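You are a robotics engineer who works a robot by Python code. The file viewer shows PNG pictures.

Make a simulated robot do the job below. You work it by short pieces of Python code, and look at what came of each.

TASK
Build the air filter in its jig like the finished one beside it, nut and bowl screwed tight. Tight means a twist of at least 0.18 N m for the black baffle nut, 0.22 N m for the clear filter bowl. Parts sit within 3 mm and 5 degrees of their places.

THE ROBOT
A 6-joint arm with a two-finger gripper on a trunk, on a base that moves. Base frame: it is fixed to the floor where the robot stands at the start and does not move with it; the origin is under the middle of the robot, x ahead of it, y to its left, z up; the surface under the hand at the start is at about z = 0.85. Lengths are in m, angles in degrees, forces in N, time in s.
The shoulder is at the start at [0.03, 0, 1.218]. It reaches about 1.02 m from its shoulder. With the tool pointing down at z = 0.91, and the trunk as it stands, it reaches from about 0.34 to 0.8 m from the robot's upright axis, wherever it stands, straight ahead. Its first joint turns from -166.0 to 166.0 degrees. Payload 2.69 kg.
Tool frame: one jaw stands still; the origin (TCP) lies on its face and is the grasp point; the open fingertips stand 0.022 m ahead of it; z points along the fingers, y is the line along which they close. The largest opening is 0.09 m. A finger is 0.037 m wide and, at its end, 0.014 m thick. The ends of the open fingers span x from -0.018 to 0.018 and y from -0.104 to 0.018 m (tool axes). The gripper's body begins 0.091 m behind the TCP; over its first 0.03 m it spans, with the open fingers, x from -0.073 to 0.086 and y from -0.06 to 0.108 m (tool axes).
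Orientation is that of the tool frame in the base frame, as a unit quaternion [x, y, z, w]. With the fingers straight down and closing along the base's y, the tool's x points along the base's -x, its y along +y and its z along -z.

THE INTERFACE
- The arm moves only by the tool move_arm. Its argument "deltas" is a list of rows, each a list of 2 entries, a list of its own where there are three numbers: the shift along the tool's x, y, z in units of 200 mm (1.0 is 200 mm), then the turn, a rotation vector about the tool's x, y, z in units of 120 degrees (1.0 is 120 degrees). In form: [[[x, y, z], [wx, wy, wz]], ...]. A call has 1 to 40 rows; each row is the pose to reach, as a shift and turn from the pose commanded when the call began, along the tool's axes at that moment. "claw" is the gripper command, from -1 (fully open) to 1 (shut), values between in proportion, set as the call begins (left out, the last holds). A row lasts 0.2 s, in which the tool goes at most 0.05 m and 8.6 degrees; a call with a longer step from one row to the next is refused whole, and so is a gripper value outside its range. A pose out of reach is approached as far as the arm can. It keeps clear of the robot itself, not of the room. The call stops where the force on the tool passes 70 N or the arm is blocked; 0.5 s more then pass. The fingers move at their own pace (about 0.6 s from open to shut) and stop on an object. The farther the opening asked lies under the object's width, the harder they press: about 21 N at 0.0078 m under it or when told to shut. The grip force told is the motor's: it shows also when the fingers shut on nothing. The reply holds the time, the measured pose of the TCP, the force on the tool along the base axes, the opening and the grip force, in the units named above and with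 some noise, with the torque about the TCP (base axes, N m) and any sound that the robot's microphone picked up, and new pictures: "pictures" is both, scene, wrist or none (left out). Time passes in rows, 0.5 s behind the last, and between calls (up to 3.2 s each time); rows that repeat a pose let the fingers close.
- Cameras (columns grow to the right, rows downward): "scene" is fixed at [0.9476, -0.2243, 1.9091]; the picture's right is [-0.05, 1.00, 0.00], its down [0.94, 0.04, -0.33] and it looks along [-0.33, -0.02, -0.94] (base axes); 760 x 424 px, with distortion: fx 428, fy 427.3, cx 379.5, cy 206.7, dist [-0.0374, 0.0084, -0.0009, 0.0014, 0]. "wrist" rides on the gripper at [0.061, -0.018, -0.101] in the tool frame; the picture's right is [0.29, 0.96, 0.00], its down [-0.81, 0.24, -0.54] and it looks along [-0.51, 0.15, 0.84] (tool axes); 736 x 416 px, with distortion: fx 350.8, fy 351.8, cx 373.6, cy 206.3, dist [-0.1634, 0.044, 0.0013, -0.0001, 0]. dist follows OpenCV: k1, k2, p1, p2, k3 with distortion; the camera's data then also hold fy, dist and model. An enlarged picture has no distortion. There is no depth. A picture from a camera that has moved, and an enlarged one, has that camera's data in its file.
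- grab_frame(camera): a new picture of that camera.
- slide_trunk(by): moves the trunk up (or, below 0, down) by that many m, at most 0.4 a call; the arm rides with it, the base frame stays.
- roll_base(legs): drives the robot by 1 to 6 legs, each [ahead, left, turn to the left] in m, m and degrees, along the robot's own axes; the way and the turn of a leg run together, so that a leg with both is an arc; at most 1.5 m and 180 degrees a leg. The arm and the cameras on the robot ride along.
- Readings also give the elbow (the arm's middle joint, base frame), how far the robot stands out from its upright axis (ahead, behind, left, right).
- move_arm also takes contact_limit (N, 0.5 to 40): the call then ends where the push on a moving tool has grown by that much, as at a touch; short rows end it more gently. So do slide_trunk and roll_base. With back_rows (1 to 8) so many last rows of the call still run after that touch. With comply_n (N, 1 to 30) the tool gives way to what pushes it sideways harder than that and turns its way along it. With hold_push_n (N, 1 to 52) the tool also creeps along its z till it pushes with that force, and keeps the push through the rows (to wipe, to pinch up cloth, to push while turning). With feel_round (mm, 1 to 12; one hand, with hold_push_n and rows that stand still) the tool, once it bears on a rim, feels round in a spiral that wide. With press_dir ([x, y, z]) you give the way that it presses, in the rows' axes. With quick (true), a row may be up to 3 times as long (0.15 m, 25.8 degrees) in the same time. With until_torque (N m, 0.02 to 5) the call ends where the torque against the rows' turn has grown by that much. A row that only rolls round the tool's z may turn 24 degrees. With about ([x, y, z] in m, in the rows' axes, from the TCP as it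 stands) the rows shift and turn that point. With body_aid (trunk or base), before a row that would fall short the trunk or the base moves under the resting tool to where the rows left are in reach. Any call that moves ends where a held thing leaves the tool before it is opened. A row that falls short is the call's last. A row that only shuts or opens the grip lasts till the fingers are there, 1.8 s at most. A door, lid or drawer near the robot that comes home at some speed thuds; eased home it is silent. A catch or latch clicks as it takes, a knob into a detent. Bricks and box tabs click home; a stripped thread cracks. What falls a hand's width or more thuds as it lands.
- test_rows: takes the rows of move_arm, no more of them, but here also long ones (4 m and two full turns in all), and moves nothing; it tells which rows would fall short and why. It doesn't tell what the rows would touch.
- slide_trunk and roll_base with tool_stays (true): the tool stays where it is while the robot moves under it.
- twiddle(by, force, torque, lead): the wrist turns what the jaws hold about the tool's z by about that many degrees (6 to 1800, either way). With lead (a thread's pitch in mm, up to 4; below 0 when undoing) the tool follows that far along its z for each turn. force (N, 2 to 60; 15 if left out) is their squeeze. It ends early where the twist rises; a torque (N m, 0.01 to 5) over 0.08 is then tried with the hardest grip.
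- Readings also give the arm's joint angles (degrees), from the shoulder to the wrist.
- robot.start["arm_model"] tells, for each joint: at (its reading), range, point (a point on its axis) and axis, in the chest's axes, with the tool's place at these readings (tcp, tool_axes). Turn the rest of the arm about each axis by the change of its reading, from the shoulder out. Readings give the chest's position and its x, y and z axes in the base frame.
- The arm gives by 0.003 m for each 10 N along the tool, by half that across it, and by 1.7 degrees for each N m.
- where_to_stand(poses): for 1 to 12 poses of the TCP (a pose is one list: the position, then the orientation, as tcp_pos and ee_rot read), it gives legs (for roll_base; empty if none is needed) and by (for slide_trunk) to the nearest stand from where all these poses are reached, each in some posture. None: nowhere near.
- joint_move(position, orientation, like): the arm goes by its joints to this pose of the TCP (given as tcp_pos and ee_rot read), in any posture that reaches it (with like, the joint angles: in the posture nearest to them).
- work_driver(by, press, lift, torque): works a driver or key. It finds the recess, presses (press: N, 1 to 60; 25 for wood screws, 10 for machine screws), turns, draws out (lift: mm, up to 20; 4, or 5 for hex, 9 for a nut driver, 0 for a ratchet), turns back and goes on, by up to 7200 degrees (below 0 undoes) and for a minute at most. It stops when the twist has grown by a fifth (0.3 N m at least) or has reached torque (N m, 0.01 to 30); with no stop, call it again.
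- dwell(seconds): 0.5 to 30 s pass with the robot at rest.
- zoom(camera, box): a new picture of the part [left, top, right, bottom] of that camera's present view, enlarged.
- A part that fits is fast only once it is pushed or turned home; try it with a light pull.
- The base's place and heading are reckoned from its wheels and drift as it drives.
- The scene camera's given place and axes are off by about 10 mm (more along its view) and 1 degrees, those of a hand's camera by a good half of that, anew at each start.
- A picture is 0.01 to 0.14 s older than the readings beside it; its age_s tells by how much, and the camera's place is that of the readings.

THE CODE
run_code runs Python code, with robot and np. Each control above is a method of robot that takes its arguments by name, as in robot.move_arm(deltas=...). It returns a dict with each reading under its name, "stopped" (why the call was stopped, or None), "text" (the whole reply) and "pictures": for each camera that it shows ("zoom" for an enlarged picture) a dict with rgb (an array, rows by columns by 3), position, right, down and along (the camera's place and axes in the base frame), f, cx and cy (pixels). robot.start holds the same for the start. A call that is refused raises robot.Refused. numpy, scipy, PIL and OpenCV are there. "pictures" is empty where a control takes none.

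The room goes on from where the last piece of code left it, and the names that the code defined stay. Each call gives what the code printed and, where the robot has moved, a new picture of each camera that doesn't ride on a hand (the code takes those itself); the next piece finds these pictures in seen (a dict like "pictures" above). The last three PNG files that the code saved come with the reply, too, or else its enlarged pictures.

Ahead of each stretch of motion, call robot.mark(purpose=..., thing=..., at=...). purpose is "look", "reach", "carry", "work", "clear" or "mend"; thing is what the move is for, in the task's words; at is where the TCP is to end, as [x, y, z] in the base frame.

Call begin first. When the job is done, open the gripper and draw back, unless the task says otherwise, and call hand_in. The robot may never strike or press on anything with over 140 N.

Request:
begin()

```text
The code runs in /workdir/runs/start0.
t: 0.0
tcp_pos: [0.5016, -0.0238, 1.2124]
ee_rot: [0.0, 1.0, 0.0, -0.001]
force: [-0.2, -1.0, -0.1]
ft_torque: [-0.02, 0.0, -0.02]
grip_width: 0.09
finger_force: 0.1
joint angles: [2.8, 12.4, 0.0, 107.6, 0.0, 59.9, -2.8]
elbow: [0.1561, -0.008, 1.6047]
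trunk travel left (down, up): [-0.287, 0.253]
robot x, y, heading: [-0.0009, 0.0013, 0.1]
stands out: [0.589, 0.27, 0.27, 0.27]
chest position: [0.0021, 0.0003, 1.2171]
chest axes: [[1.0, 0.0, -0.0024], [0.0, 1.0, 0.0001], [0.0024, -0.0001, 1.0]]
at 0 s; pictures: scene
```

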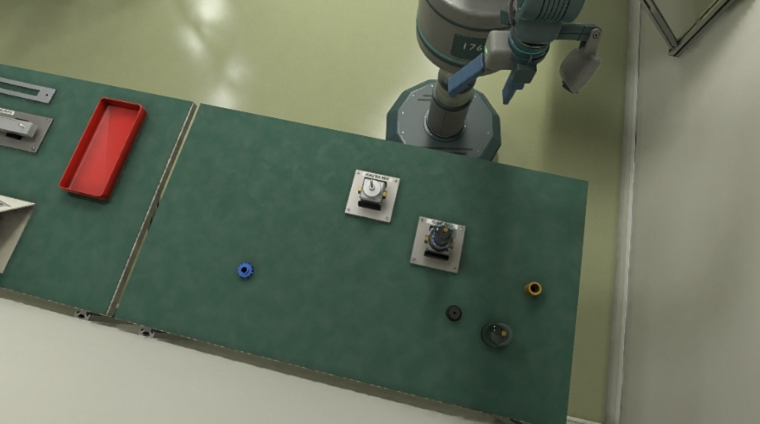

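```python
from PIL import Image
import cv2
print(robot.start.keys())
print(robot.start['arm_model'])
def save(p,name): Image.fromarray(p['rgb']).save(name)
def Z(cam,box,name):
    r=robot.zoom(camera=cam,box=box); p=r['pictures']['zoom']; save(p,name); return p
z1=Z('scene',[335,155,425,235],'z1.png')
z2=Z('scene',[395,200,485,280],'z2.png')
z3=Z('scene',[430,265,560,365],'z3.png')
print({k:v for k,v in z1.items() if k!='rgb'}, z1['rgb'].shape)
```

```text
dict_keys(['stopped', 'text', 't', 'tcp_pos', 'ee_rot', 'force', 'ft_torque', 'grip_width', 'finger_force', 'joint angles', 'elbow', 'trunk travel left (down, up)', 'robot x, y, heading', 'stands out', 'chest position', 'chest axes', 'pictures', 'arm_model'])
{'at': [2.84, 12.42, 0.0, 107.63, 0.0, 59.88, -2.85], 'range': [[-164.0, 164.0], [-84.0, 118.0], [0.0, 0.0], [2.0, 147.0], [-164.0, 164.0], [-115.0, 115.0], [-172.0, 172.0]], 'point': [[0.0274, 0.0001, -0.1724], [0.027, 0.0002, 0.0007], [0.0529, -0.0011, 0.1196], [0.1518, -0.006, 0.3886], [0.2752, -0.0122, 0.3632], [0.4956, -0.0231, 0.2362], [0.4959, -0.0231, 0.1662]], 'axis': [[0.0024, -0.0001, -1.0], [0.0496, 0.9988, 0.0], [0.0, 0.0, 0.0], [0.0496, 0.9988, 0.0], [0.8658, -0.043, -0.4986], [0.0496, 0.9988, 0.0], [0.0037, -0.0002, -1.0]], 'slides': [False, False, False, False, False, False, False], 'tcp': [0.4965, -0.0232, -0.0018], 'tool_axes': [[-1.0, -0.0001, -0.0037], [-0.0001, 1.0, -0.0002], [0.0037, -0.0002, -1.0]]}
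{'position': array([ 0.9476, -0.2243,  1.9091]), 'right': array([-0.0474,  0.9989,  0.    ]), 'down': array([ 0.9424,  0.0447, -0.3315]), 'along': array([-0.3311, -0.0157, -0.9434]), 'f': 2248.1, 'cx': 377.4, 'cy': 272.3, 'age_s': 0.102} (422, 760, 3)
at 0 s; pictures: z1.png, z2.png, z3.png
```

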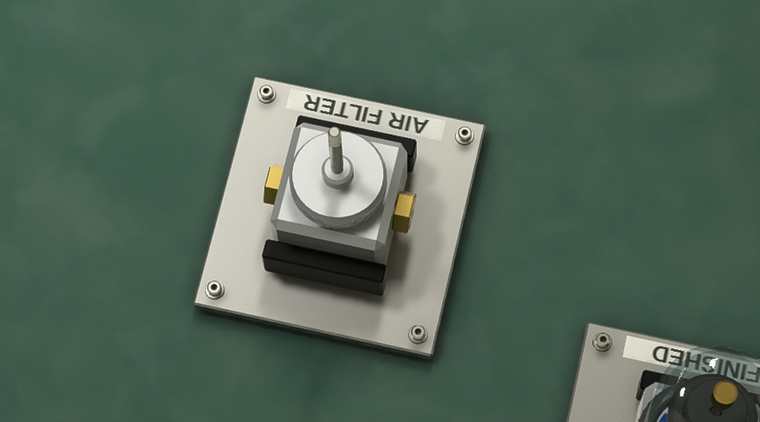

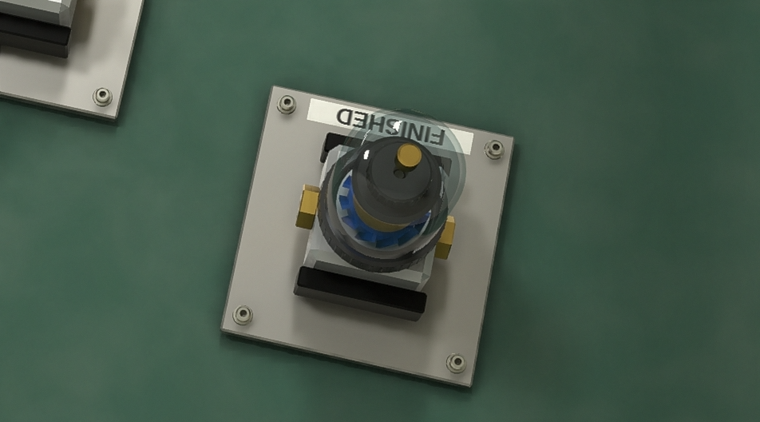

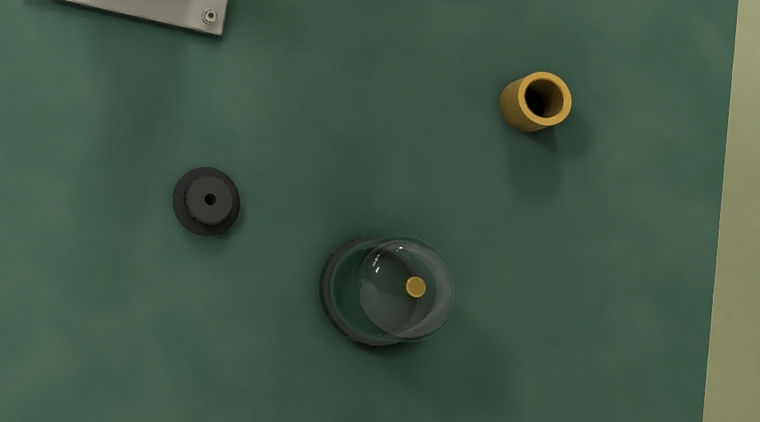

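```python
def Zc(cam,c,half,name):
    return Z(cam,[c[0]-half*1.79,c[1]-half,c[0]+half*1.79,c[1]+half],name)
zb=Zc('scene',(245.5,270),16,'z1.png')
zf=Zc('scene',(440,240),28,'z2.png')
zj=Zc('scene',(373,192),24,'z3.png')
for z in (zb,zf,zj): print({k:v for k,v in z.items() if k!='rgb'}, z['rgb'].shape)
```

```text
{'position': array([ 0.9476, -0.2243,  1.9091]), 'right': array([-0.0474,  0.9989,  0.    ]), 'down': array([ 0.9424,  0.0447, -0.3315]), 'along': array([-0.3311, -0.0157, -0.9434]), 'f': 5542.5, 'cx': 2127.0, 'cy': -616.6, 'age_s': 0.102} (422, 760, 3)
{'position': array([ 0.9476, -0.2243,  1.9091]), 'right': array([-0.0474,  0.9989,  0.    ]), 'down': array([ 0.9424,  0.0447, -0.3315]), 'along': array([-0.3311, -0.0157, -0.9434]), 'f': 3201.2, 'cx': -73.6, 'cy': -39.6, 'age_s': 0.102} (422, 760, 3)
{'position': array([ 0.9476, -0.2243,  1.9091]), 'right': array([-0.0474,  0.9989,  0.    ]), 'down': array([ 0.9424,  0.0447, -0.3315]), 'along': array([-0.3311, -0.0157, -0.9434]), 'f': 3748.2, 'cx': 436.7, 'cy': 339.5, 'age_s': 0.102} (422, 760, 3)
at 0 s; pictures: z1.png, z2.png, z3.png
```

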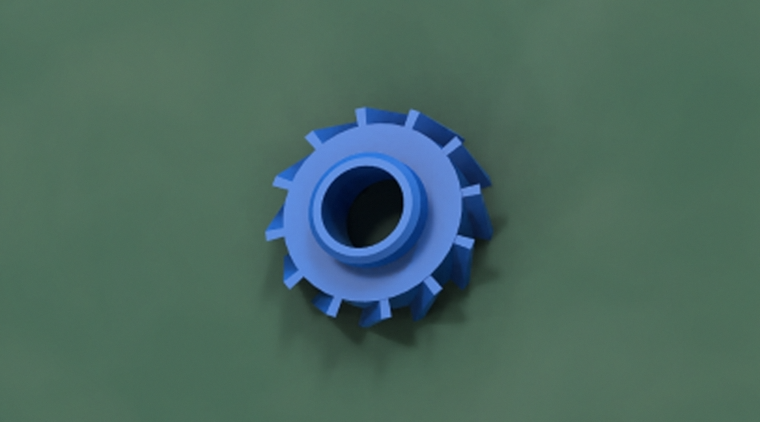

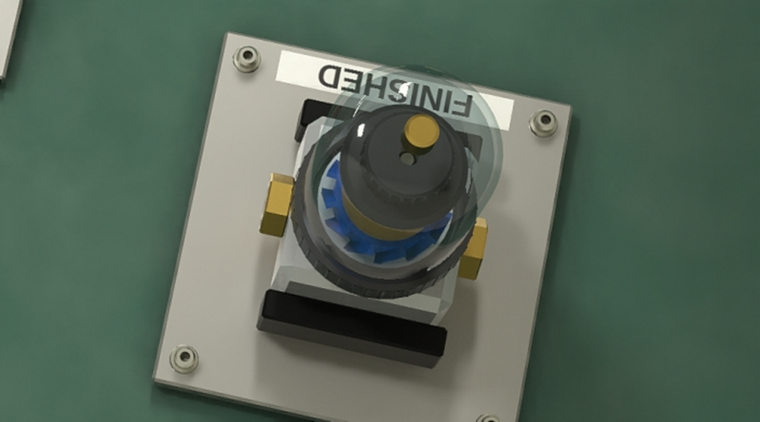

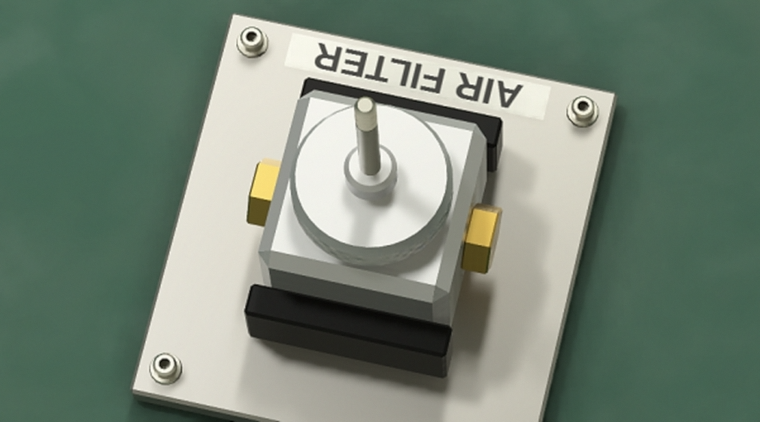

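```python
zn=Zc('scene',(454,313),16,'z1.png')
ze=Zc('scene',(534,289),16,'z2.png')
zw=Zc('scene',(497,335),22,'z3.png')
for z in (zn,ze,zw): print({k:v for k,v in z.items() if k!='rgb'}, z['rgb'].shape)
```

```text
{'position': array([ 0.9476, -0.2243,  1.9091]), 'right': array([-0.0474,  0.9989,  0.    ]), 'down': array([ 0.9424,  0.0447, -0.3315]), 'along': array([-0.3311, -0.0157, -0.9434]), 'f': 5542.5, 'cx': -588.1, 'cy': -1173.9, 'age_s': 0.102} (422, 760, 3)
{'position': array([ 0.9476, -0.2243,  1.9091]), 'right': array([-0.0474,  0.9989,  0.    ]), 'down': array([ 0.9424,  0.0447, -0.3315]), 'along': array([-0.3311, -0.0157, -0.9434]), 'f': 5527.8, 'cx': -1626.5, 'cy': -861.0, 'age_s': 0.102} (422, 760, 3)
{'position': array([ 0.9476, -0.2243,  1.9091]), 'right': array([-0.0474,  0.9989,  0.    ]), 'down': array([ 0.9424,  0.0447, -0.3315]), 'along': array([-0.3311, -0.0157, -0.9434]), 'f': 4000.0, 'cx': -725.3, 'cy': -999.3, 'age_s': 0.102} (422, 760, 3)
at 0 s; pictures: z1.png, z2.png, z3.png
```

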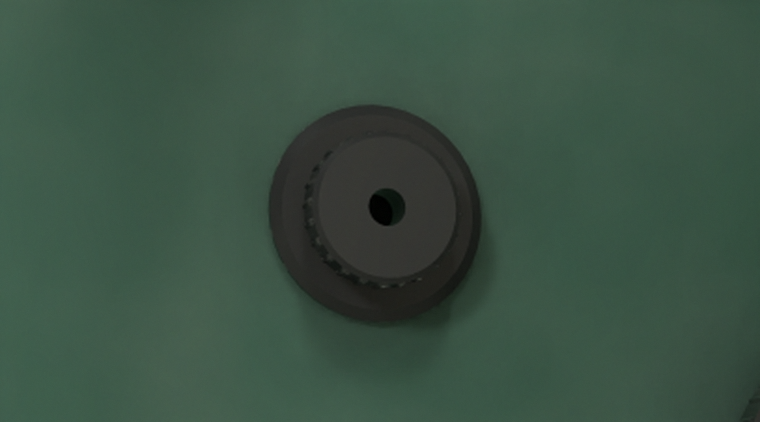

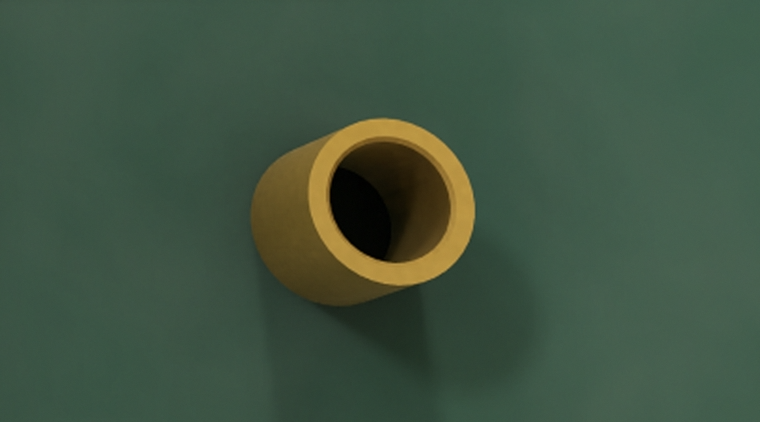

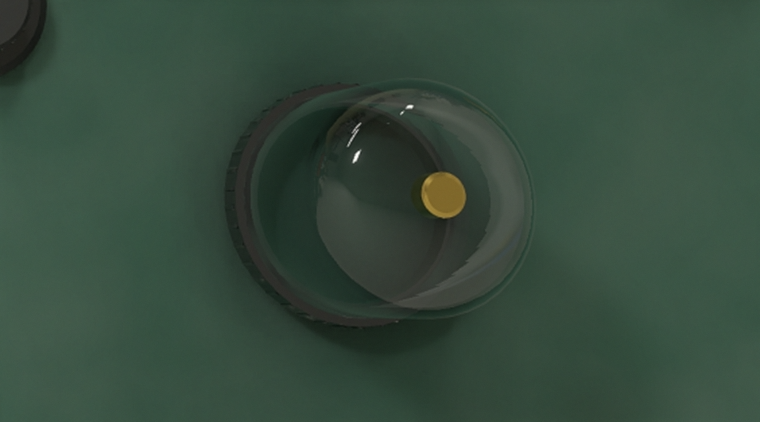

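```python
w0=robot.grab_frame(camera='wrist')['pictures']['wrist']; save(w0,'w.png')
print({k:v for k,v in w0.items() if k!='rgb'})
s0=robot.grab_frame(camera='scene')['pictures']['scene']
print({k:v for k,v in s0.items() if k!='rgb'})
```

```text
{'position': array([ 0.4402, -0.0424,  1.3141]), 'right': array([-0.2875,  0.9578,  0.0014]), 'down': array([0.8091, 0.2422, 0.5354]), 'along': array([ 0.5124,  0.1551, -0.8446]), 'f': 350.8, 'cx': 373.6, 'cy': 206.3, 'fy': 351.8, 'dist': array([-1.634e-01,  4.400e-02,  1.300e-03, -1.000e-04,  0.000e+00]), 'model': 'radial', 'age_s': 0.032}
{'position': array([ 0.9476, -0.2243,  1.9091]), 'right': array([-0.0474,  0.9989,  0.    ]), 'down': array([ 0.9424,  0.0447, -0.3315]), 'along': array([-0.3311, -0.0157, -0.9434]), 'f': 428.0, 'cx': 379.5, 'cy': 206.7, 'fy': 427.3, 'dist': array([-0.0374,  0.0084, -0.0009,  0.0014,  0.    ]), 'model': 'radial', 'age_s': 0.102}
at 0 s; pictures: w.png
```

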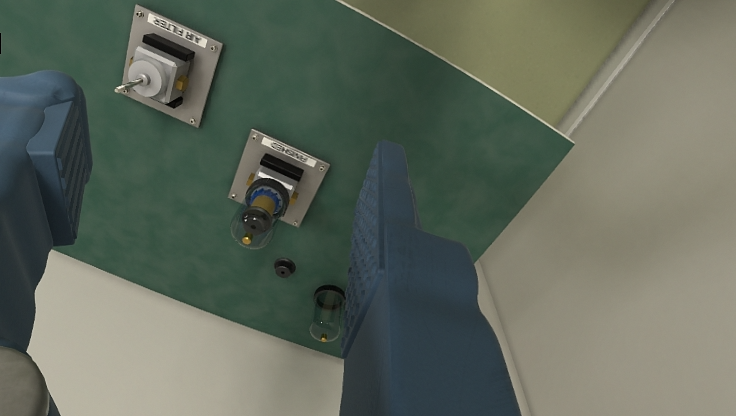

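```python
wj=Zc('wrist',(150,72),50,'z1.png')
wf=Zc('wrist',(265,205),52,'z2.png')
wn=Zc('wrist',(305,300),50,'z3.png')
for z in (wj,wf,wn): print({k:v for k,v in z.items() if k!='rgb'}, z['rgb'].shape)
```

```text
{'position': array([ 0.4402, -0.0424,  1.3141]), 'right': array([-0.2875,  0.9578,  0.0014]), 'down': array([0.8091, 0.2422, 0.5354]), 'along': array([ 0.5124,  0.1551, -0.8446]), 'f': 1131.1, 'cx': 1183.0, 'cy': 696.9, 'age_s': 0.032} (416, 736, 3)
{'position': array([ 0.4402, -0.0424,  1.3141]), 'right': array([-0.2875,  0.9578,  0.0014]), 'down': array([0.8091, 0.2422, 0.5354]), 'along': array([ 0.5124,  0.1551, -0.8446]), 'f': 1299.4, 'cx': 793.4, 'cy': 213.9, 'age_s': 0.032} (416, 736, 3)
{'position': array([ 0.4402, -0.0424,  1.3141]), 'right': array([-0.2875,  0.9578,  0.0014]), 'down': array([0.8091, 0.2422, 0.5354]), 'along': array([ 0.5124,  0.1551, -0.8446]), 'f': 1346.1, 'cx': 649.1, 'cy': -167.9, 'age_s': 0.032} (416, 736, 3)
at 0 s; pictures: z1.png, z2.png, z3.png
```

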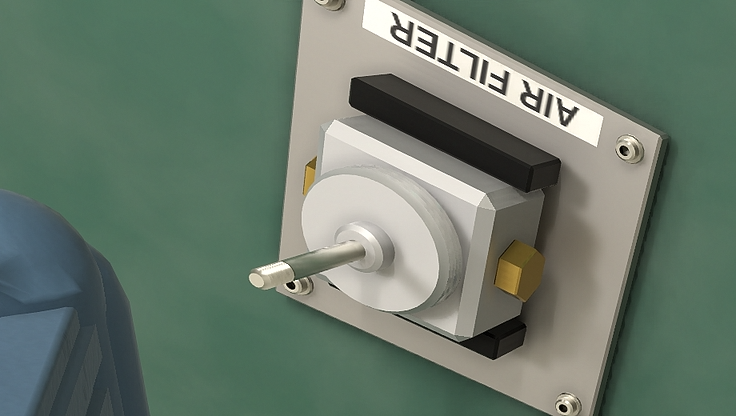

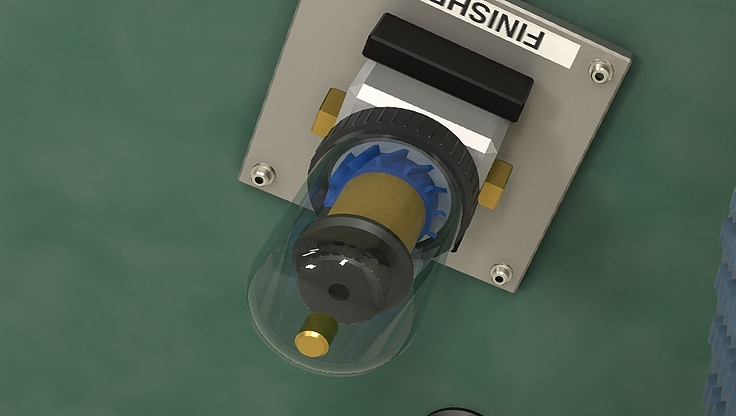

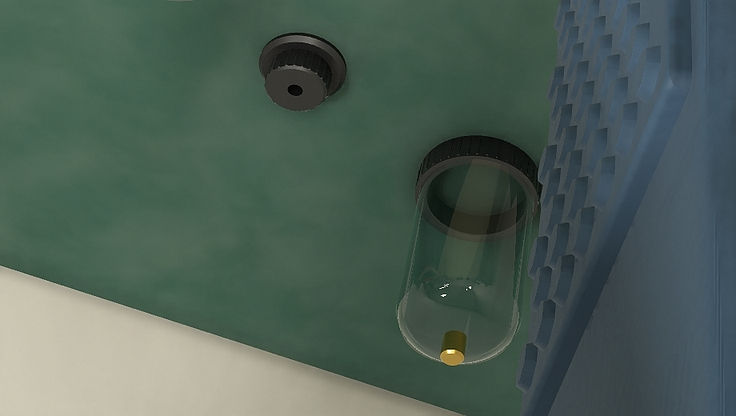

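```python
from scipy.spatial.transform import Rotation as Rot
from scipy.optimize import least_squares
np.set_printoptions(precision=4,suppress=True,linewidth=160)
def camR(p):
    M=np.array([p['right'],p['down'],p['along']]).T
    u,s,vt=np.linalg.svd(M); return u@vt
def norm_xy(p,uv):
    if 'dist' in p:
        K=np.array([[p['f'],0,p['cx']],[0,p['fy'],p['cy']],[0,0,1.]])
        return cv2.undistortPointsIter(np.array([[uv]],float),K,np.array(p['dist']),None,None,(3,100,1e-10))[0,0]
    return np.array([(uv[0]-p['cx'])/p['f'],(uv[1]-p['cy'])/p['f']])
def ray(p,uv):
    x,y=norm_xy(p,uv); d=camR(p)@np.array([x,y,1]); return np.array(p['position']),d/np.linalg.norm(d)
def onz(p,uv,z):
    o,d=ray(p,uv); return o+d*(z-o[2])/d[2]
def tri(rs):
    A=np.zeros((3,3));b=np.zeros(3)
    for o,d in rs:
        M=np.eye(3)-np.outer(d,d);A+=M;b+=M@o
    X=np.linalg.solve(A,b)
    return X,[np.linalg.norm(np.cross(X-o,d)) for o,d in rs]
pairs={
'stud':[(zj,(365,104.5)),(wj,(257,280))],
'jTR':[(zj,(583,108)),(wj,(626,152))],
'jBL':[(zj,(164,365)),(wj,(294,286))],
'jBR':[(z1,(418,333)),(wj,(564,408))],
'fTR':[(zf,(544,121)),(wf,(599,74))],
'fBL':[(zf,(184,357)),(wf,(259,178))],
'fBR':[(z2,(457,362)),(wf,(499.5,278))],
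'fdrain':[(zf,(422,131)),(wf,(312,344))],
'fnut':[(zf,(407,158)),(wf,(339,292))],
'nut':[(zn,(387,207)),(wn,(295,90))],
'drain':[(zw,(444,195)),(wn,(452,357))],
}
for k,v in pairs.items():
    X,e=tri([ray(*a) for a in v]); print(k,X,np.array(e))
print(onz(zb,(362,207),0.865), onz(ze,(391,202),0.89))
```

```text
stud [ 0.5703 -0.2576  1.0076] [0.0044 0.0044]
jTR [ 0.532  -0.1993  0.9233] [0.0037 0.0037]
jBL [ 0.6111 -0.3137  0.9093] [0.0047 0.0047]
jBR [ 0.6282 -0.2193  0.9142] [0.0015 0.0015]
fTR [ 0.6453 -0.0443  0.9214] [0.0045 0.0045]
fBL [ 0.7257 -0.1552  0.9116] [0.0022 0.0022]
fBR [ 0.7436 -0.0619  0.9139] [0.0049 0.0049]
fdrain [ 0.6854 -0.0999  1.0383] [0.0038 0.0038]
fnut [ 0.6863 -0.1003  1.0132] [0.0035 0.0035]
nut [ 0.8447 -0.064   0.912 ] [0.006 0.006]
drain [0.8909 0.0226 0.9874] [0.0088 0.0088]
[ 0.7625 -0.5684  0.865 ] [0.7784 0.1374 0.89  ]
at 0 s; pictures: none, as the robot has not moved
```

```python
for uv in [(199,104),(588,182),(566,423),(113,316),(390,142)]:
    print(uv,onz(s0,uv,0.85))
for uv in [(574,143),(340,2),(50,251),(340,357)]:
    print('w',uv,onz(w0,uv,0.85))
zr=Z('scene',[340,0,660,180],'z1.png')
zt=Z('scene',[0,60,380,380],'z2.png')
wt=Z('wrist',[330,0,736,230],'z3.png')
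```

```text
(199, 104) [ 0.2858 -0.779   0.85  ]
(588, 182) [0.4789 0.316  0.85  ]
(566, 423) [1.0738 0.2022 0.85  ]
(113, 316) [ 0.8909 -0.8804  0.85  ]
(390, 142) [ 0.3844 -0.2219  0.85  ]
w (574, 143) [0.5297 0.2962 0.85  ]
w (340, 2) [ 0.4568 -0.0787  0.85  ]
w (50, 251) [ 1.0036 -0.5396  0.85  ]
w (340, 357) [1.1254 0.0853 0.85  ]
at 0 s; pictures: z1.png, z2.png, z3.png
```

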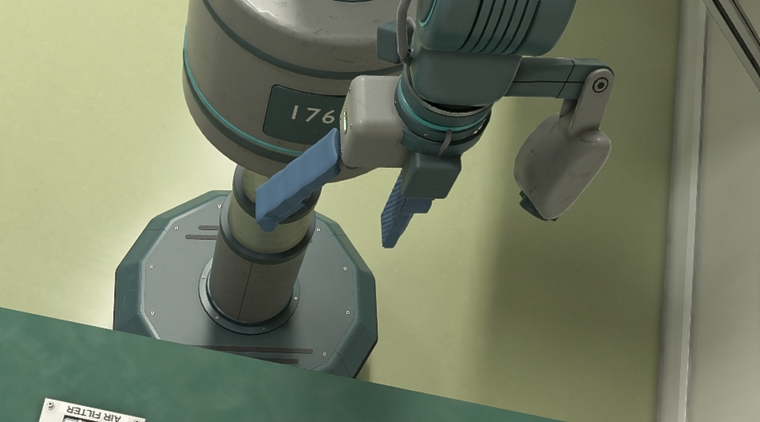

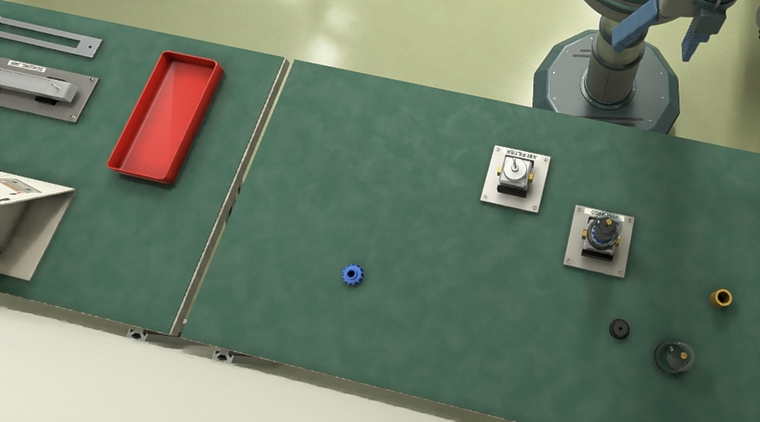

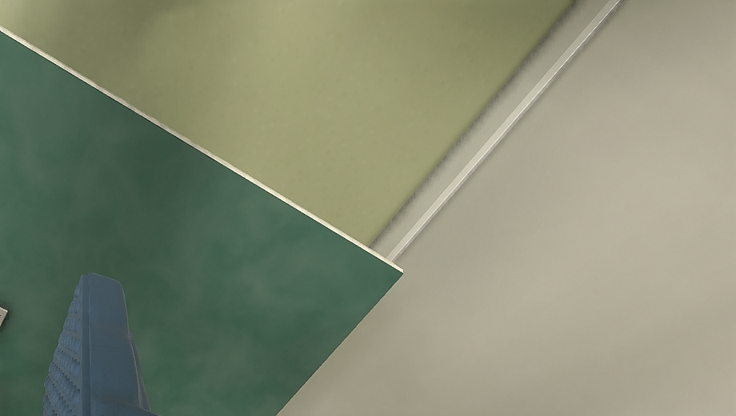

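```python
def proj(p,X):
    c=camR(p).T@(np.array(X)-np.array(p['position'])); x,y=c[0]/c[2],c[1]/c[2]
    return pix(p,(x,y))
def pix(p,xy):
    x,y=xy
    if 'dist' in p:
        k1,k2,p1,p2,k3=p['dist'];r2=x*x+y*y;k=1+k1*r2+k2*r2*r2+k3*r2**3
        xd=x*k+2*p1*x*y+p2*(r2+2*x*x);yd=y*k+p1*(r2+2*y*y)+2*p2*x*y
        return np.array([p['f']*xd+p['cx'],p['fy']*yd+p['cy']])
    return np.array([p['f']*x+p['cx'],p['f']*y+p['cy']])
def Zq(cam,c,half=30):
    W,H=(760,424) if cam=='scene' else (736,416)
    hw=half*W/H
    cx=min(max(c[0],hw),W-hw);cy=min(max(c[1],half),H-half)
    return robot.zoom(camera=cam,box=[float(cx-hw),float(cy-half),float(cx+hw),float(cy+half)])['pictures']['zoom']
def crop(p,c,r=40,s=3,marks=[]):
    M=np.array([[s,0,s*(r-c[0])],[0,s,s*(r-c[1])]],float)
    im=cv2.warpAffine(p['rgb'],M,(int(2*r*s),int(2*r*s)),flags=cv2.INTER_CUBIC)
    for m in marks:
        q=(M@np.array([m[0],m[1],1])); cv2.drawMarker(im,(int(round(q[0])),int(round(q[1]))),(255,0,0),cv2.MARKER_CROSS,9,1)
    return im
def sheet(ims,n,name):
    while len(ims)%n: ims=ims+[np.zeros_like(ims[0])]
    Image.fromarray(np.vstack([np.hstack(ims[i:i+n]) for i in range(0,len(ims),n)])).save(name)
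def darkblob(p,c,r=25,sig=2.0):
    g=p['rgb'].astype(np.float32).mean(2); gs=cv2.GaussianBlur(g,(0,0),sig)
    yy,xx=np.mgrid[:g.shape[0],:g.shape[1]]
    m=(xx-c[0])**2+(yy-c[1])**2<r*r
    i=np.argmin(np.where(m,gs,999));y0,x0=np.unravel_index(i,g.shape)
    th=(gs[y0,x0]+np.percentile(g[m],70))/2
    n,l=cv2.connectedComponents((g<th).astype(np.uint8),connectivity=4)
    k=l==l[y0,x0]
    return np.array([xx[k].mean(),yy[k].mean()]),k.sum()
sc_guess={'jTL':(358.3,172.5),'jTR':(396,180.2),'jBL':(348.3,209.7),'jBR':(387.2,218.3),'fTL':(422,220),'fTR':(461.5,228),'fBL':(414,259),'fBR':(454.5,268.5)}
wr_guess={'jTL':(139,15),'jTR':(215,47),'jBL':(125,89),'jBR':(192,121),'fTL':(255,137),'fTR':(323,169),'fBL':(234,196),'fBR':(294,223)}
OBS=[] # cam, pic, name, normxy, stand
ims=[];det={}
for cam,full,G in (('scene',s0,sc_guess),('wrist',w0,wr_guess)):
    for k,uv in G.items():
        z=Zq(cam,uv,28); c=pix(z,norm_xy(full,uv)); q,a=darkblob(z,c,22)
        det[cam,k]=(z,q); ims.append(crop(z,q,30,3,[q])); print(cam,k,q-c,a)
sheet(ims,4,'s.png')
```

```text
scene jTL [-0.3227 -2.6583] 61
scene jTR [ 0.621  -1.3263] 66
scene jBL [ 0.2451 -2.3344] 65
scene jBR [-0.1958 -3.3788] 70
scene fTL [ 2.9793 -5.0917] 73
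scene fTR [ 5.1589 -0.8393] 76
scene fBL [0.0254 3.2856] 80
scene fBR [3.1948 0.6057] 83
wrist jTL [-11.5025  -7.196 ] 237
wrist jTR [-19.0656   7.0141] 210
wrist jBL [-4.1256 14.4405] 159
wrist jBR [-2.2435  3.6067] 204
wrist fTL [-7.7038  9.4779] 223
wrist fTR [-11.6314   1.8121] 215
wrist fBL [-6.7912  9.8921] 160
wrist fBR [5.895  5.6782] 159
at 0 s; pictures: s.png
```

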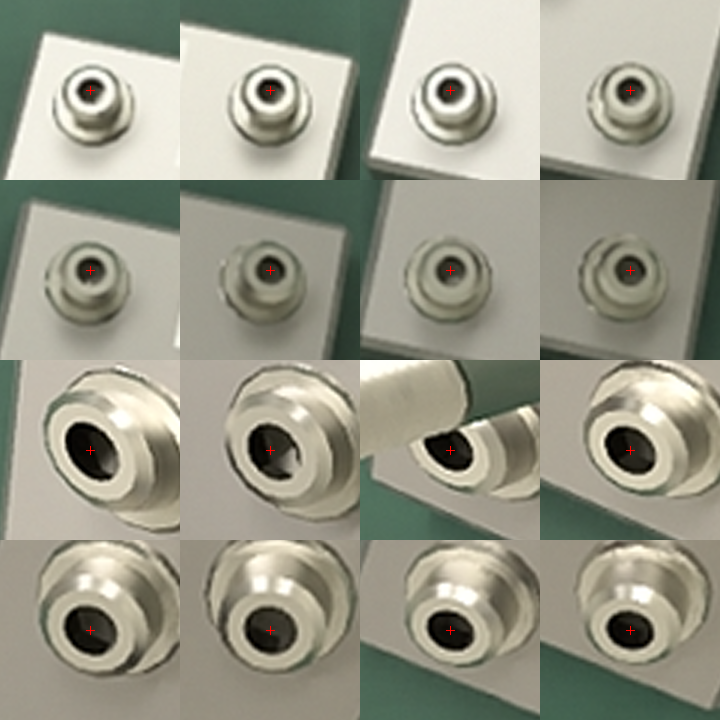

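```python
zg=Z('scene',[430,25,580,110],'z1.png')
wg1=Z('wrist',[250,120,570,300],'z2.png')
wg2=Z('wrist',[0,55,360,260],'z3.png')
for P in [(0,0,0),(0,0,0.022),(0,0.018,0.022),(0,-0.09,0.022),(0,-0.104,0.022),(0,0,-0.03)]:
    X=np.array(robot.start['tcp_pos'])+Rot.from_quat(robot.start['ee_rot']).apply(P)
    print(P,proj(zg,X),proj(w0,X),proj(wg1,X),proj(wg2,X))
```

```text
(0, 0, 0) [339.1224 424.6461] [373.6489 205.5292] [279.0063 198.2295] [759.3843 307.3761]
(0, 0, 0.022) [324.6842 454.6753] [373.5966 175.7371] [278.8931 133.5616] [759.2946 256.127 ]
(0, 0.018, 0.022) [370.1705 456.5527] [416.177  187.1889] [371.7186 158.3388] [832.8585 275.7629]
(0, -0.09, 0.022) [ 97.7209 445.3073] [150.0607 118.4708] [-247.4999   -6.9448] [342.1294 144.776 ]
(0, -0.104, 0.022) [ 62.4855 443.853 ] [116.8126 110.3203] [-340.1488  -31.675 ] [268.7055 125.1775]
(0, 0, -0.03) [360.0605 381.0983] [373.7511 264.7947] [279.232  327.1584] [759.5631 409.552 ]
at 0 s; pictures: z1.png, z2.png, z3.png
```

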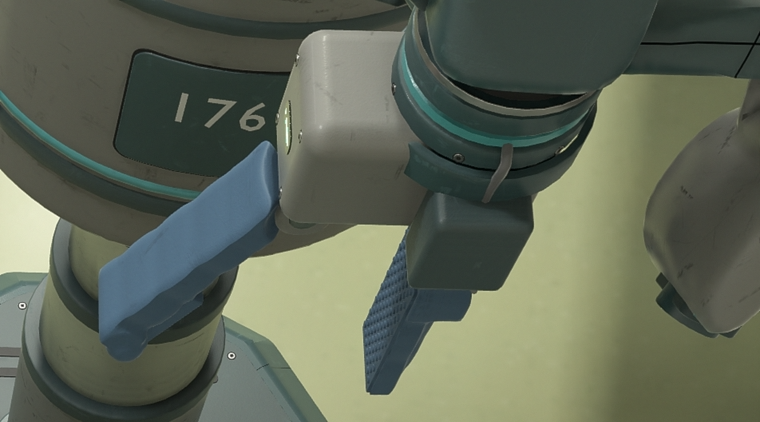

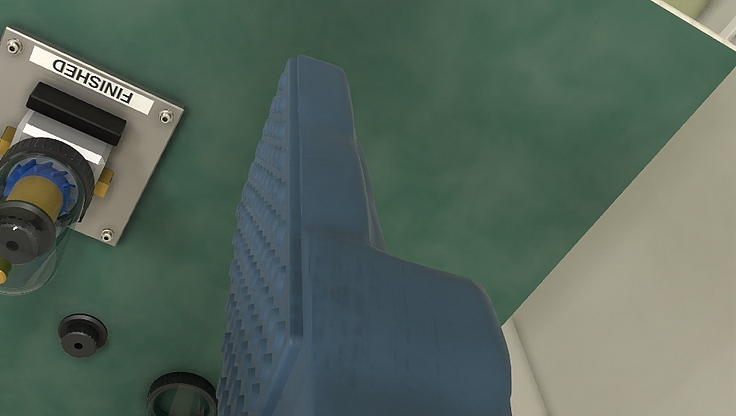

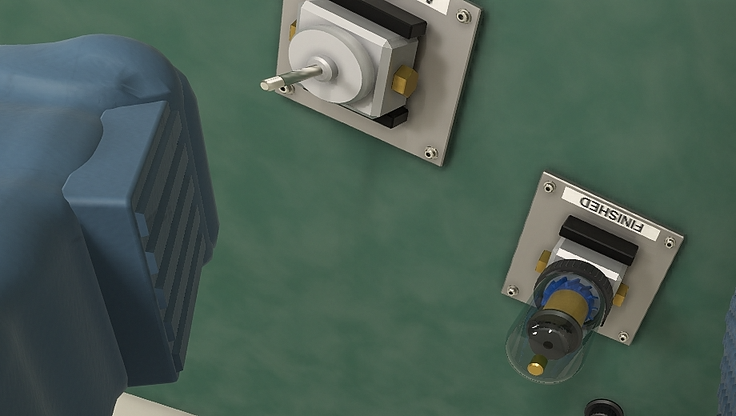

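```python
T0=(np.array(robot.start['tcp_pos']),Rot.from_quat(robot.start['ee_rot']))
def tool_on(p,uv,T,ax,val):
    o,d=ray(p,uv);o=T[1].inv().apply(o-T[0]);d=T[1].inv().apply(d);return o+d*(val-o[ax])/d[ax]
for uv,x in [((167,100),.015),((128,203),.015),((178,380),-.015),((203,265),-.015)]:
    print('mover',tool_on(wg2,uv,T0,0,x))
for uv in [(289,58),(290,335),(233,240)]:
    print('fixed',tool_on(wg1,uv,T0,1,0),tool_on(wg1,uv,T0,0,0.015))
ims=[];tmp={}
for k in ['stud','fdrain','fnut','nut','drain']:
    for (z,uv),cam,full in zip(pairs[k],('scene','wrist'),(s0,w0)):
        n=norm_xy(z,uv); zz=Zq(cam,pix(full,n),28 if cam=='scene' else 40); c=pix(zz,n); tmp[cam,k]=(zz,c)
for cam,full,uv in (('scene',s0,(588,182)),('wrist',w0,(574,143))):
    n=norm_xy(full,uv); zz=Zq(cam,uv,28 if cam=='scene' else 40); tmp[cam,'corner']=(zz,pix(zz,n))
sheet([crop(z,c,30,4,[c]) for z,c in tmp.values()],4,'s.png')
```

```text
mover [ 0.015  -0.0968 -0.0087]
mover [ 0.015  -0.0801 -0.0366]
mover [-0.015  -0.0824 -0.0341]
mover [-0.015  -0.0977 -0.0077]
fixed [0.007  0.     0.0415] [ 0.015  -0.0027  0.0206]
fixed [ 0.0043  0.     -0.0359] [ 0.015  -0.0035 -0.0482]
fixed [-0.0353  0.      0.0361] [ 0.015  -0.0097 -0.0354]
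at 0 s; pictures: s.png
```

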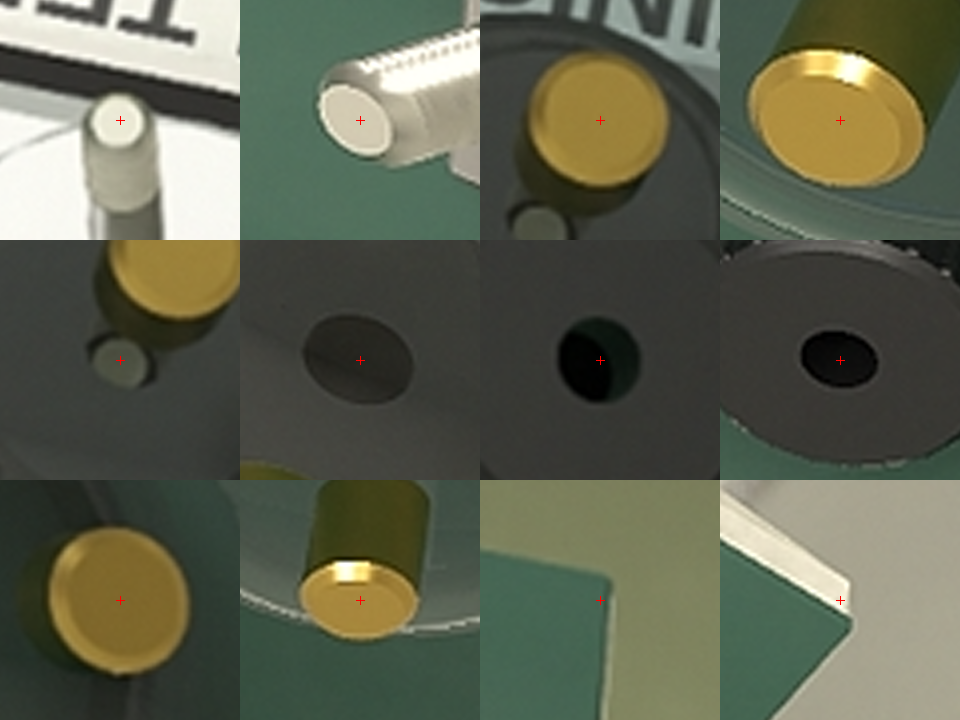

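```python
corr={('scene','stud'):(-2,0),('wrist','stud'):(-5,1),('scene','fdrain'):(-1,-2),('wrist','fdrain'):(-2,12),('scene','fnut'):(1,-3),('wrist','fnut'):(-2,-1),('scene','nut'):(-1,0),('wrist','nut'):(-1,-1),('scene','drain'):(1,0),('wrist','drain'):(-1,8),('scene','corner'):(11,-23),('wrist','corner'):(13,24)}
OBS=[]
def addobs(cam,z,name,uv,view,sig=None):
    OBS.append(dict(cam=cam,R=camR(z),t=np.array(z['position']),name=name,n=norm_xy(z,uv),view=view,sig=sig or (0.0002 if cam=='scene' else 0.0005)))
for (cam,k),(z,q) in det.items():
    if (cam,k)==('wrist','jBL'): q=q+np.array([-1,-1.5])
    if (cam,k)==('wrist','jTR'): q=q+np.array([1.5,0.7])
    addobs(cam,z,k,q,0)
for (cam,k),(z,c) in tmp.items(): addobs(cam,z,k,c+np.array(corr[cam,k])/4,0)
addobs('scene',zg,'tip',(364.5,359),0,0.005)
def model_pts(v):
    P={}
    jx,jy,ja,fx,fy,fa,hx,hy,zs,zstud,zfd,zfn,nx,ny,nz,dx,dy,dz,cx,cy,zt=v[:21]
    for pre,x,y,a in (('j',jx,jy,ja),('f',fx,fy,fa)):
        for k,(sx,sy) in dict(TL=(-1,-1),TR=(-1,1),BL=(1,-1),BR=(1,1)).items():
            P[pre+k]=np.array([x+np.cos(a)*sx*hx-np.sin(a)*sy*hy,y+np.sin(a)*sx*hx+np.cos(a)*sy*hy,zs])
    P['stud']=np.array([jx,jy,zstud]);P['fdrain']=np.array([fx,fy,zfd]);P['fnut']=np.array([fx,fy,zfn])
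    P['nut']=np.array([nx,ny,nz]);P['drain']=np.array([dx,dy,dz]);P['corner']=np.array([cx,cy,zt])
    P['tip']=T0[0]+T0[1].apply([0,0,0.022])
    return P
def res(x,show=False):
    C={'scene':x[:6],'wrist':x[6:12]};P=model_pts(x[12:]);r=[]
    for o in OBS:
        c=C[o['cam']];R=o['R']@Rot.from_rotvec(c[3:]).as_matrix();t=o['t']+o['R']@c[:3]
        q=R.T@(P[o['name']]-t);e=(q[:2]/q[2]-o['n'])/o['sig'];r+=list(e)
        if show: print(o['cam'],o['name'],e)
    r+=list(x[:3]/[.01,.01,.02])+list(x[3:6]/0.0175)+list(x[6:9]/0.005)+list(x[9:12]/0.01)
    r+=[(x[32]-0.85)/0.01]
    return np.array(r)
x0=np.r_[np.zeros(12),0.57,-0.26,-0.17,0.69,-0.1,-0.17,0.05,0.05,0.865,0.97,1.0,0.98,0.85,-0.06,0.87,0.9,0.03,0.95,0.52,0.3,0.85]
sol=least_squares(res,x0,x_scale=0.01);x=sol.x;res(x,True)
sd=np.sqrt(np.diag(np.linalg.inv(sol.jac.T@sol.jac)))
print(x[:12],'\n',sd[:12])
for n,a,b in zip('jx,jy,ja,fx,fy,fa,hx,hy,zs,zstud,zfd,zfn,nx,ny,nz,dx,dy,dz,cx,cy,zt'.split(','),x[12:],sd[12:]): print(n,round(a,4),round(b,4))
```

```text
scene jTL [ 0.2083 -0.5146]
scene jTR [ 0.1741 -0.1518]
scene jBL [0.3438 0.0051]
scene jBR [ 0.251  -0.2705]
scene fTL [-0.2179  0.2938]
scene fTR [-0.5227  0.0976]
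scene fBL [-0.2073  0.9344]
scene fBR [-0.8019  0.2607]
wrist jTL [ 0.0868 -0.2936]
wrist jTR [-0.0893  0.0482]
wrist jBL [-0.3218 -0.2571]
wrist jBR [ 0.5612 -0.278 ]
wrist fTL [-0.1102  0.593 ]
wrist fTR [0.1882 0.6856]
wrist fBL [-0.0703 -0.0165]
wrist fBR [-0.025   0.0055]
scene stud [-0.7175  1.0646]
wrist stud [-0.261   0.5322]
scene fdrain [-0.7854  1.1094]
wrist fdrain [-1.3728 -0.0639]
scene fnut [ 2.2235 -2.7217]
wrist fnut [ 1.6162 -0.9396]
scene nut [-0.0828 -0.0162]
wrist nut [0.1099 0.0614]
scene drain [-0.1041 -0.002 ]
wrist drain [0.1498 0.072 ]
scene corner [ 0.2041 -0.0866]
wrist corner [-0.225  -0.0816]
scene tip [0.0788 0.8393]
[-0.0082  0.0097 -0.0007 -0.0247 -0.0104  0.0127  0.0018  0.0006  0.0041  0.0052 -0.0068 -0.01  ] 
 [0.0054 0.0046 0.0127 0.0012 0.0027 0.0076 0.0033 0.0041 0.0036 0.0011 0.0044 0.0068]
jx 0.5903 0.0041
jy -0.2788 0.0046
ja -0.1884 0.008
fx 0.7135 0.0047
fy -0.1103 0.0035
fa -0.1879 0.0081
hx 0.0526 0.0008
hy 0.0506 0.0008
zs 0.8701 0.007
zstud 0.972 0.0058
zfd 1.0056 0.0054
zfn 0.9774 0.0057
nx 0.8799 0.0066
ny -0.0729 0.0042
nz 0.8727 0.007
dx 0.9259 0.0072
dy 0.0191 0.0047
dz 0.956 0.006
cx 0.5285 0.0044
cy 0.2869 0.0062
zt 0.8549 0.0072
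at 0 s; pictures: none, as the robot has not moved
```

```python
CAL={'scene':x[:6].copy(),'wrist':x[6:12].copy()}
def fix(p,cam):
    c=CAL[cam];R0=camR(p);R=R0@Rot.from_rotvec(c[3:]).as_matrix();q=dict(p)
    q['position']=np.array(p['position'])+R0@c[:3];q['right'],q['down'],q['along']=R.T;return q
def circ(p,uvs,z):
    P=np.array([onz(p,u,z)[:2] for u in uvs]);A=np.c_[2*P,np.ones(len(P))];s=np.linalg.lstsq(A,(P**2).sum(1),rcond=None)[0]
    return np.array([s[0],s[1],2*np.sqrt(s[2]+s[0]**2+s[1]**2)])
def circ_ax(p,uvs,xy,z0=0.9):
    f=lambda v:[np.linalg.norm(onz(p,u,v[0])[:2]-xy)-v[1]/2 for u in uvs]
    return least_squares(f,[z0,0.03],x_scale=0.01,xtol=1e-12,ftol=1e-14,gtol=1e-14).x
zt=x[32]
B=fix(zb,'scene');E=fix(ze,'scene');N=fix(zn,'scene');Wb=fix(zw,'scene');WN=fix(wn,'wrist');WJ=fix(wj,'wrist');WF=fix(wf,'wrist');J=fix(zj,'scene')
jxy=x[12:14];fxy=x[15:17];nxy=x[24:26];dxy=x[27:29]
eb=circ(E,[(251,214),(262,259),(298,294),(340,305),(262,176)],zt);print('el bottom',eb)
print('el top',circ_ax(E,[(308,196),(384,118),(475,207),(398,286)],eb[:2]),'inner',circ_ax(E,[(331,198),(386,141),(451,206),(396,263)],eb[:2]))
for z in (0.865,):
    c=circ(B,[(284,214),(376,123),(462,208),(370,302)],z);print('defl disc',c)
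    print(' vanes',circ(B,[(361,108),(415,111),(480,189),(473,244),(385,319),(265,236)],z))
    print(' spigot top',circ_ax(B,[(313,209),(365,158),(412,205),(360,256)],c[:2]),'hole',circ_ax(B,[(321,208),(365,166),(404,205),(360,248)],c[:2]))
    print(' vanes bottom',circ_ax(B,[(491,183),(492,235),(467,286),(418,319),(363,326)],c[:2]))
print('nut top',circ_ax(N,[(319,204),(385,137),(456,210),(390,278)],nxy),'flange',circ_ax(N,[(269,210),(370,105),(481,217),(380,323)],nxy))
print('nut w flange',circ_ax(WN,[(259,60),(297,33),(347,70)],nxy))
print('jig boss top',circ_ax(WJ,[(302,215),(349,174),(438,270),(392,311)],jxy),circ_ax(J,[(295,175),(447,175),(372,247)],jxy))
print('jig spigot',circ_ax(WJ,[(335,240),(351,226),(381,258),(366,272)],jxy),circ_ax(J,[(349,168),(393,168),(371,189)],jxy))
def overlay(p,circles,name=None,s=1):
    im=cv2.resize(p['rgb'],None,fx=s,fy=s,interpolation=cv2.INTER_CUBIC).copy()
    for (cx,cy,cz,d) in circles:
        for a in np.linspace(0,2*np.pi,48,endpoint=False):
            u=(proj(p,[cx+d/2*np.cos(a),cy+d/2*np.sin(a),cz])+.5)*s-.5
            if np.all(np.abs(u)<5000): cv2.circle(im,(int(round(u[0])),int(round(u[1]))),1,(255,0,0),-1)
    if name: Image.fromarray(im).save(name)
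    return im
wn2=fix(Zq('wrist',(285,268),22),'wrist');wb2=fix(Zq('wrist',(327,313),35),'wrist');wf2=fix(Zq('wrist',(260,212),40),'wrist')
def bright(p,g=0.6):
    q=dict(p);q['rgb']=(255*(p['rgb']/255.)**g).astype(np.uint8);return q
save(bright(wn2),'z1.png');save(bright(wb2),'z2.png');save(bright(wf2),'z3.png')
```

```text
el bottom [0.8184 0.1145 0.0297]
el top [0.8889 0.0301] inner [0.8887 0.0217]
defl disc [ 0.797  -0.585   0.0339]
 vanes [ 0.7972 -0.585   0.0409]
 spigot top [0.8711 0.0186] hole [0.8712 0.0156]
 vanes bottom [0.8551 0.0404]
nut top [0.8736 0.0247] flange [0.8584 0.0388]
nut w flange [0.8575 0.0391]
jig boss top [0.9182 0.0424] [0.9183 0.0427]
jig spigot [0.9249 0.0141] [0.8393 0.0604]
at 0 s; pictures: z1.png, z2.png, z3.png
```

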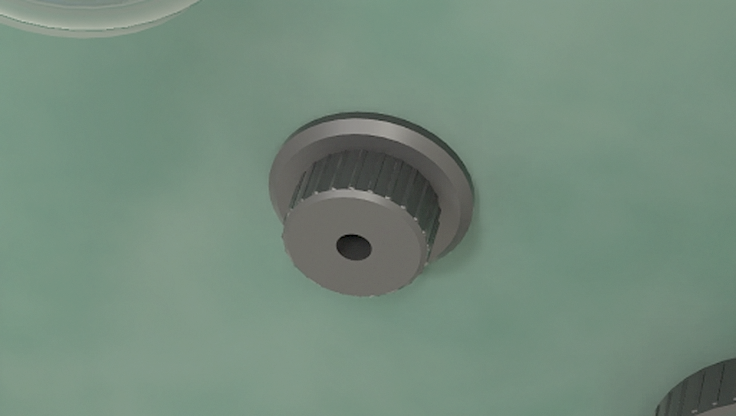

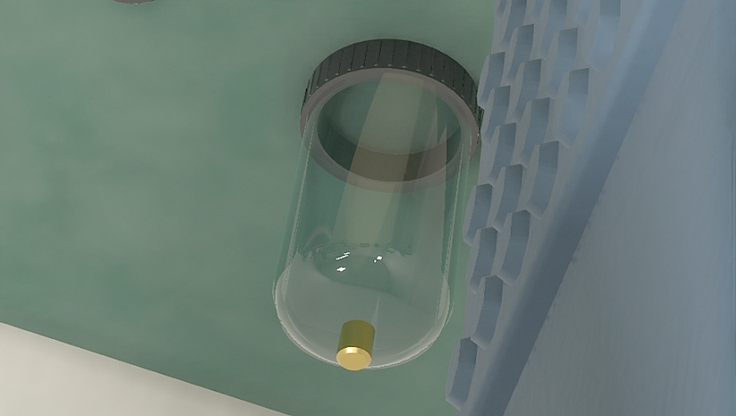

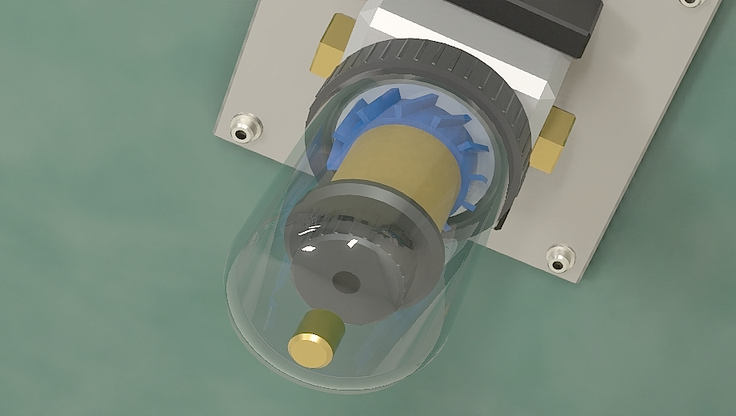

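```python
print('ring top',circ_ax(wb2,[(300,122),(385,69),(478,125),(392,192)],dxy))
print('ring bottom',circ_ax(wb2,[(320,63),(390,39),(460,66)],dxy))
print('bowl top',circ_ax(wb2,[(274,300),(300,347),(385,365),(451,305)],dxy), circ_ax(Wb,[(420,79),(535,205),(430,319),(500,115),(500,288)],dxy))
print('nut flange top',circ_ax(wn2,[(269,183),(355,118),(473,205)],nxy),'knob top',circ_ax(wn2,[(282,235),(345,190),(428,250),(365,296)],nxy))
q=[0,1,0,0]
print(robot.where_to_stand(poses=[[0.797,-0.565,0.878]+q,[0.818,0.13,0.885]+q,[0.88,-0.06,0.882]+q,[0.926,0.043,0.93]+q,[0.926,0.043,1.05]+q,[0.59,-0.26,0.94]+q,[0.59,-0.26,1.1]+q])['text'])
W0=fix(w0,'wrist');S0=fix(s0,'scene')
for uv in [(199,104),(588,182),(390,142)]: print(onz(S0,uv,zt))
```

```text
ring top [1.311  0.9743]
ring bottom [0.8573 0.0574]
bowl top [0.9385 0.0524] [0.9346 0.0533]
nut flange top [0.8587 0.0385] knob top [1.311  0.8777]
legs: [[0.3, -0.075, 0.0]]
by: 0.1
[ 0.3277 -0.7861  0.8549]
[0.5307 0.2857 0.8549]
[ 0.4318 -0.2385  0.8549]
at 0 s; pictures: scene
```

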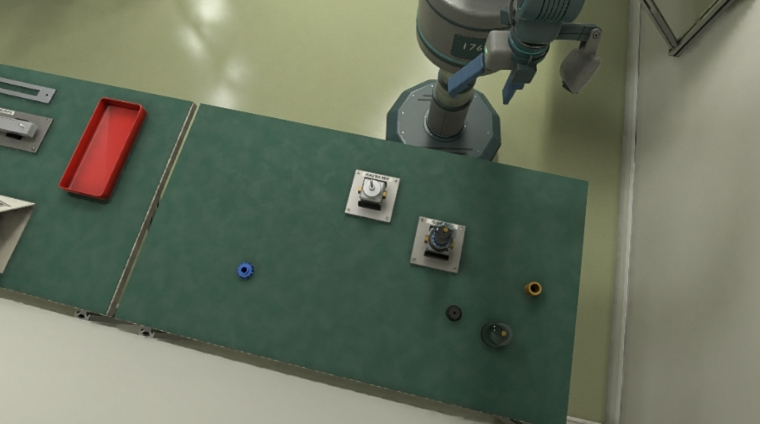

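```python
RD=Rot.from_quat([0,1,0,0])
def Ry(deg): return Rot.from_euler('z',deg,degrees=True)*RD
last=robot.start
def pose(r=None):
    r=r or last; return np.array(r['tcp_pos'],float),Rot.from_quat(r['ee_rot'])
def row(T,p,R):
    return [list(map(float,T[1].inv().apply(np.array(p)-T[0])/0.2)),list(map(float,(T[1].inv()*R).as_rotvec(degrees=True)/120))]
sh=np.array([0.168,-0.134,0])
for P in [[0.797,-0.565,0.878],[0.809,-0.568,0.878],[0.818,0.13,0.885],[0.88,-0.06,0.882],[0.926,0.046,0.93],[0.926,0.046,1.08],[0.59,-0.26,0.94],[0.565,-0.27,0.97],[0.59,-0.26,1.1],[0.945,0.046,0.93]]:
    print(P,robot.test_rows(deltas=[row(pose(),np.array(P)-sh,RD)])['text'])
def circ_ax(p,uvs,xy,z0=0.87):
    def f(v):
        return [(np.linalg.norm(onz(p,u,v[0])[:2]-xy)-v[1]/2)/abs(p['position'][2]-v[0]) for u in uvs]
    return least_squares(f,[z0,0.03],x_scale=0.01,xtol=1e-12,ftol=1e-14,gtol=1e-14).x
print('ring top',circ_ax(wb2,[(300,122),(385,69),(478,125),(392,192)],dxy),'knob top',circ_ax(wn2,[(282,235),(345,190),(428,250),(365,296)],nxy))
```

```text
[0.797, -0.565, 0.878] every row is in reach
[0.809, -0.568, 0.878] every row is in reach
[0.818, 0.13, 0.885] every row is in reach
[0.88, -0.06, 0.882] every row is in reach
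[0.926, 0.046, 0.93] every row is in reach
[0.926, 0.046, 1.08] every row is in reach
[0.59, -0.26, 0.94] every row is in reach
[0.565, -0.27, 0.97] every row is in reach
[0.59, -0.26, 1.1] every row is in reach
[0.945, 0.046, 0.93] every row is in reach
ring top [0.87   0.0574] knob top [0.8719 0.0268]
at 0 s; pictures: scene
```

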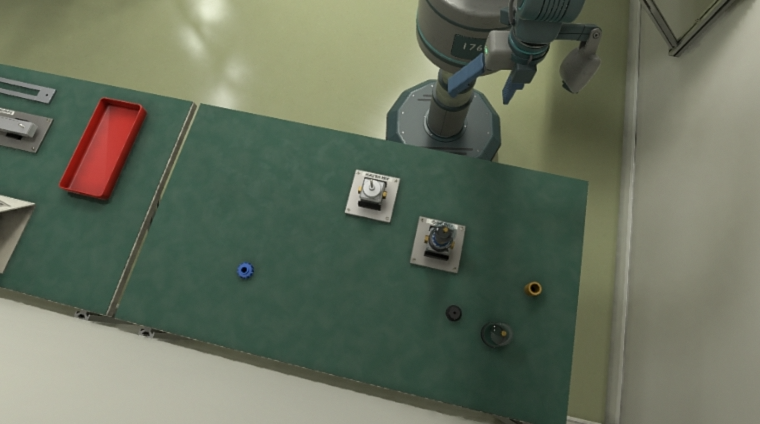

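```python
robot.mark(purpose='reach',thing='blue deflector (stand at the bench)',at=[0.67,-0.158,1.212])
last=robot.roll_base(legs=[[0.168,-0.134,0]]);print(last['text'])
w1=robot.grab_frame(camera='wrist')['pictures']['wrist'];save(w1,'w.png')
```

```text
t: 2.0
tcp_pos: [0.6711, -0.1578, 1.2121]
ee_rot: [0.001, 1.0, 0.0, -0.001]
force: [0.9, -0.1, 0.9]
ft_torque: [0.0, 0.03, 0.0]
grip_width: 0.09
finger_force: 0.1
joint angles: [2.9, 12.6, 0.0, 107.5, 0.0, 60.0, -2.9]
elbow: [0.3228, -0.1431, 1.6096]
trunk travel left (down, up): [-0.287, 0.253]
robot x, y, heading: [0.1681, -0.1295, -0.4]
stands out: [0.59, 0.27, 0.27, 0.27]
chest position: [0.1708, -0.1324, 1.2183]
chest axes: [[1.0, -0.0036, -0.0029], [0.0036, 1.0, 0.0002], [0.0029, -0.0003, 1.0]]
at 2 s; pictures: scene, w.png
```

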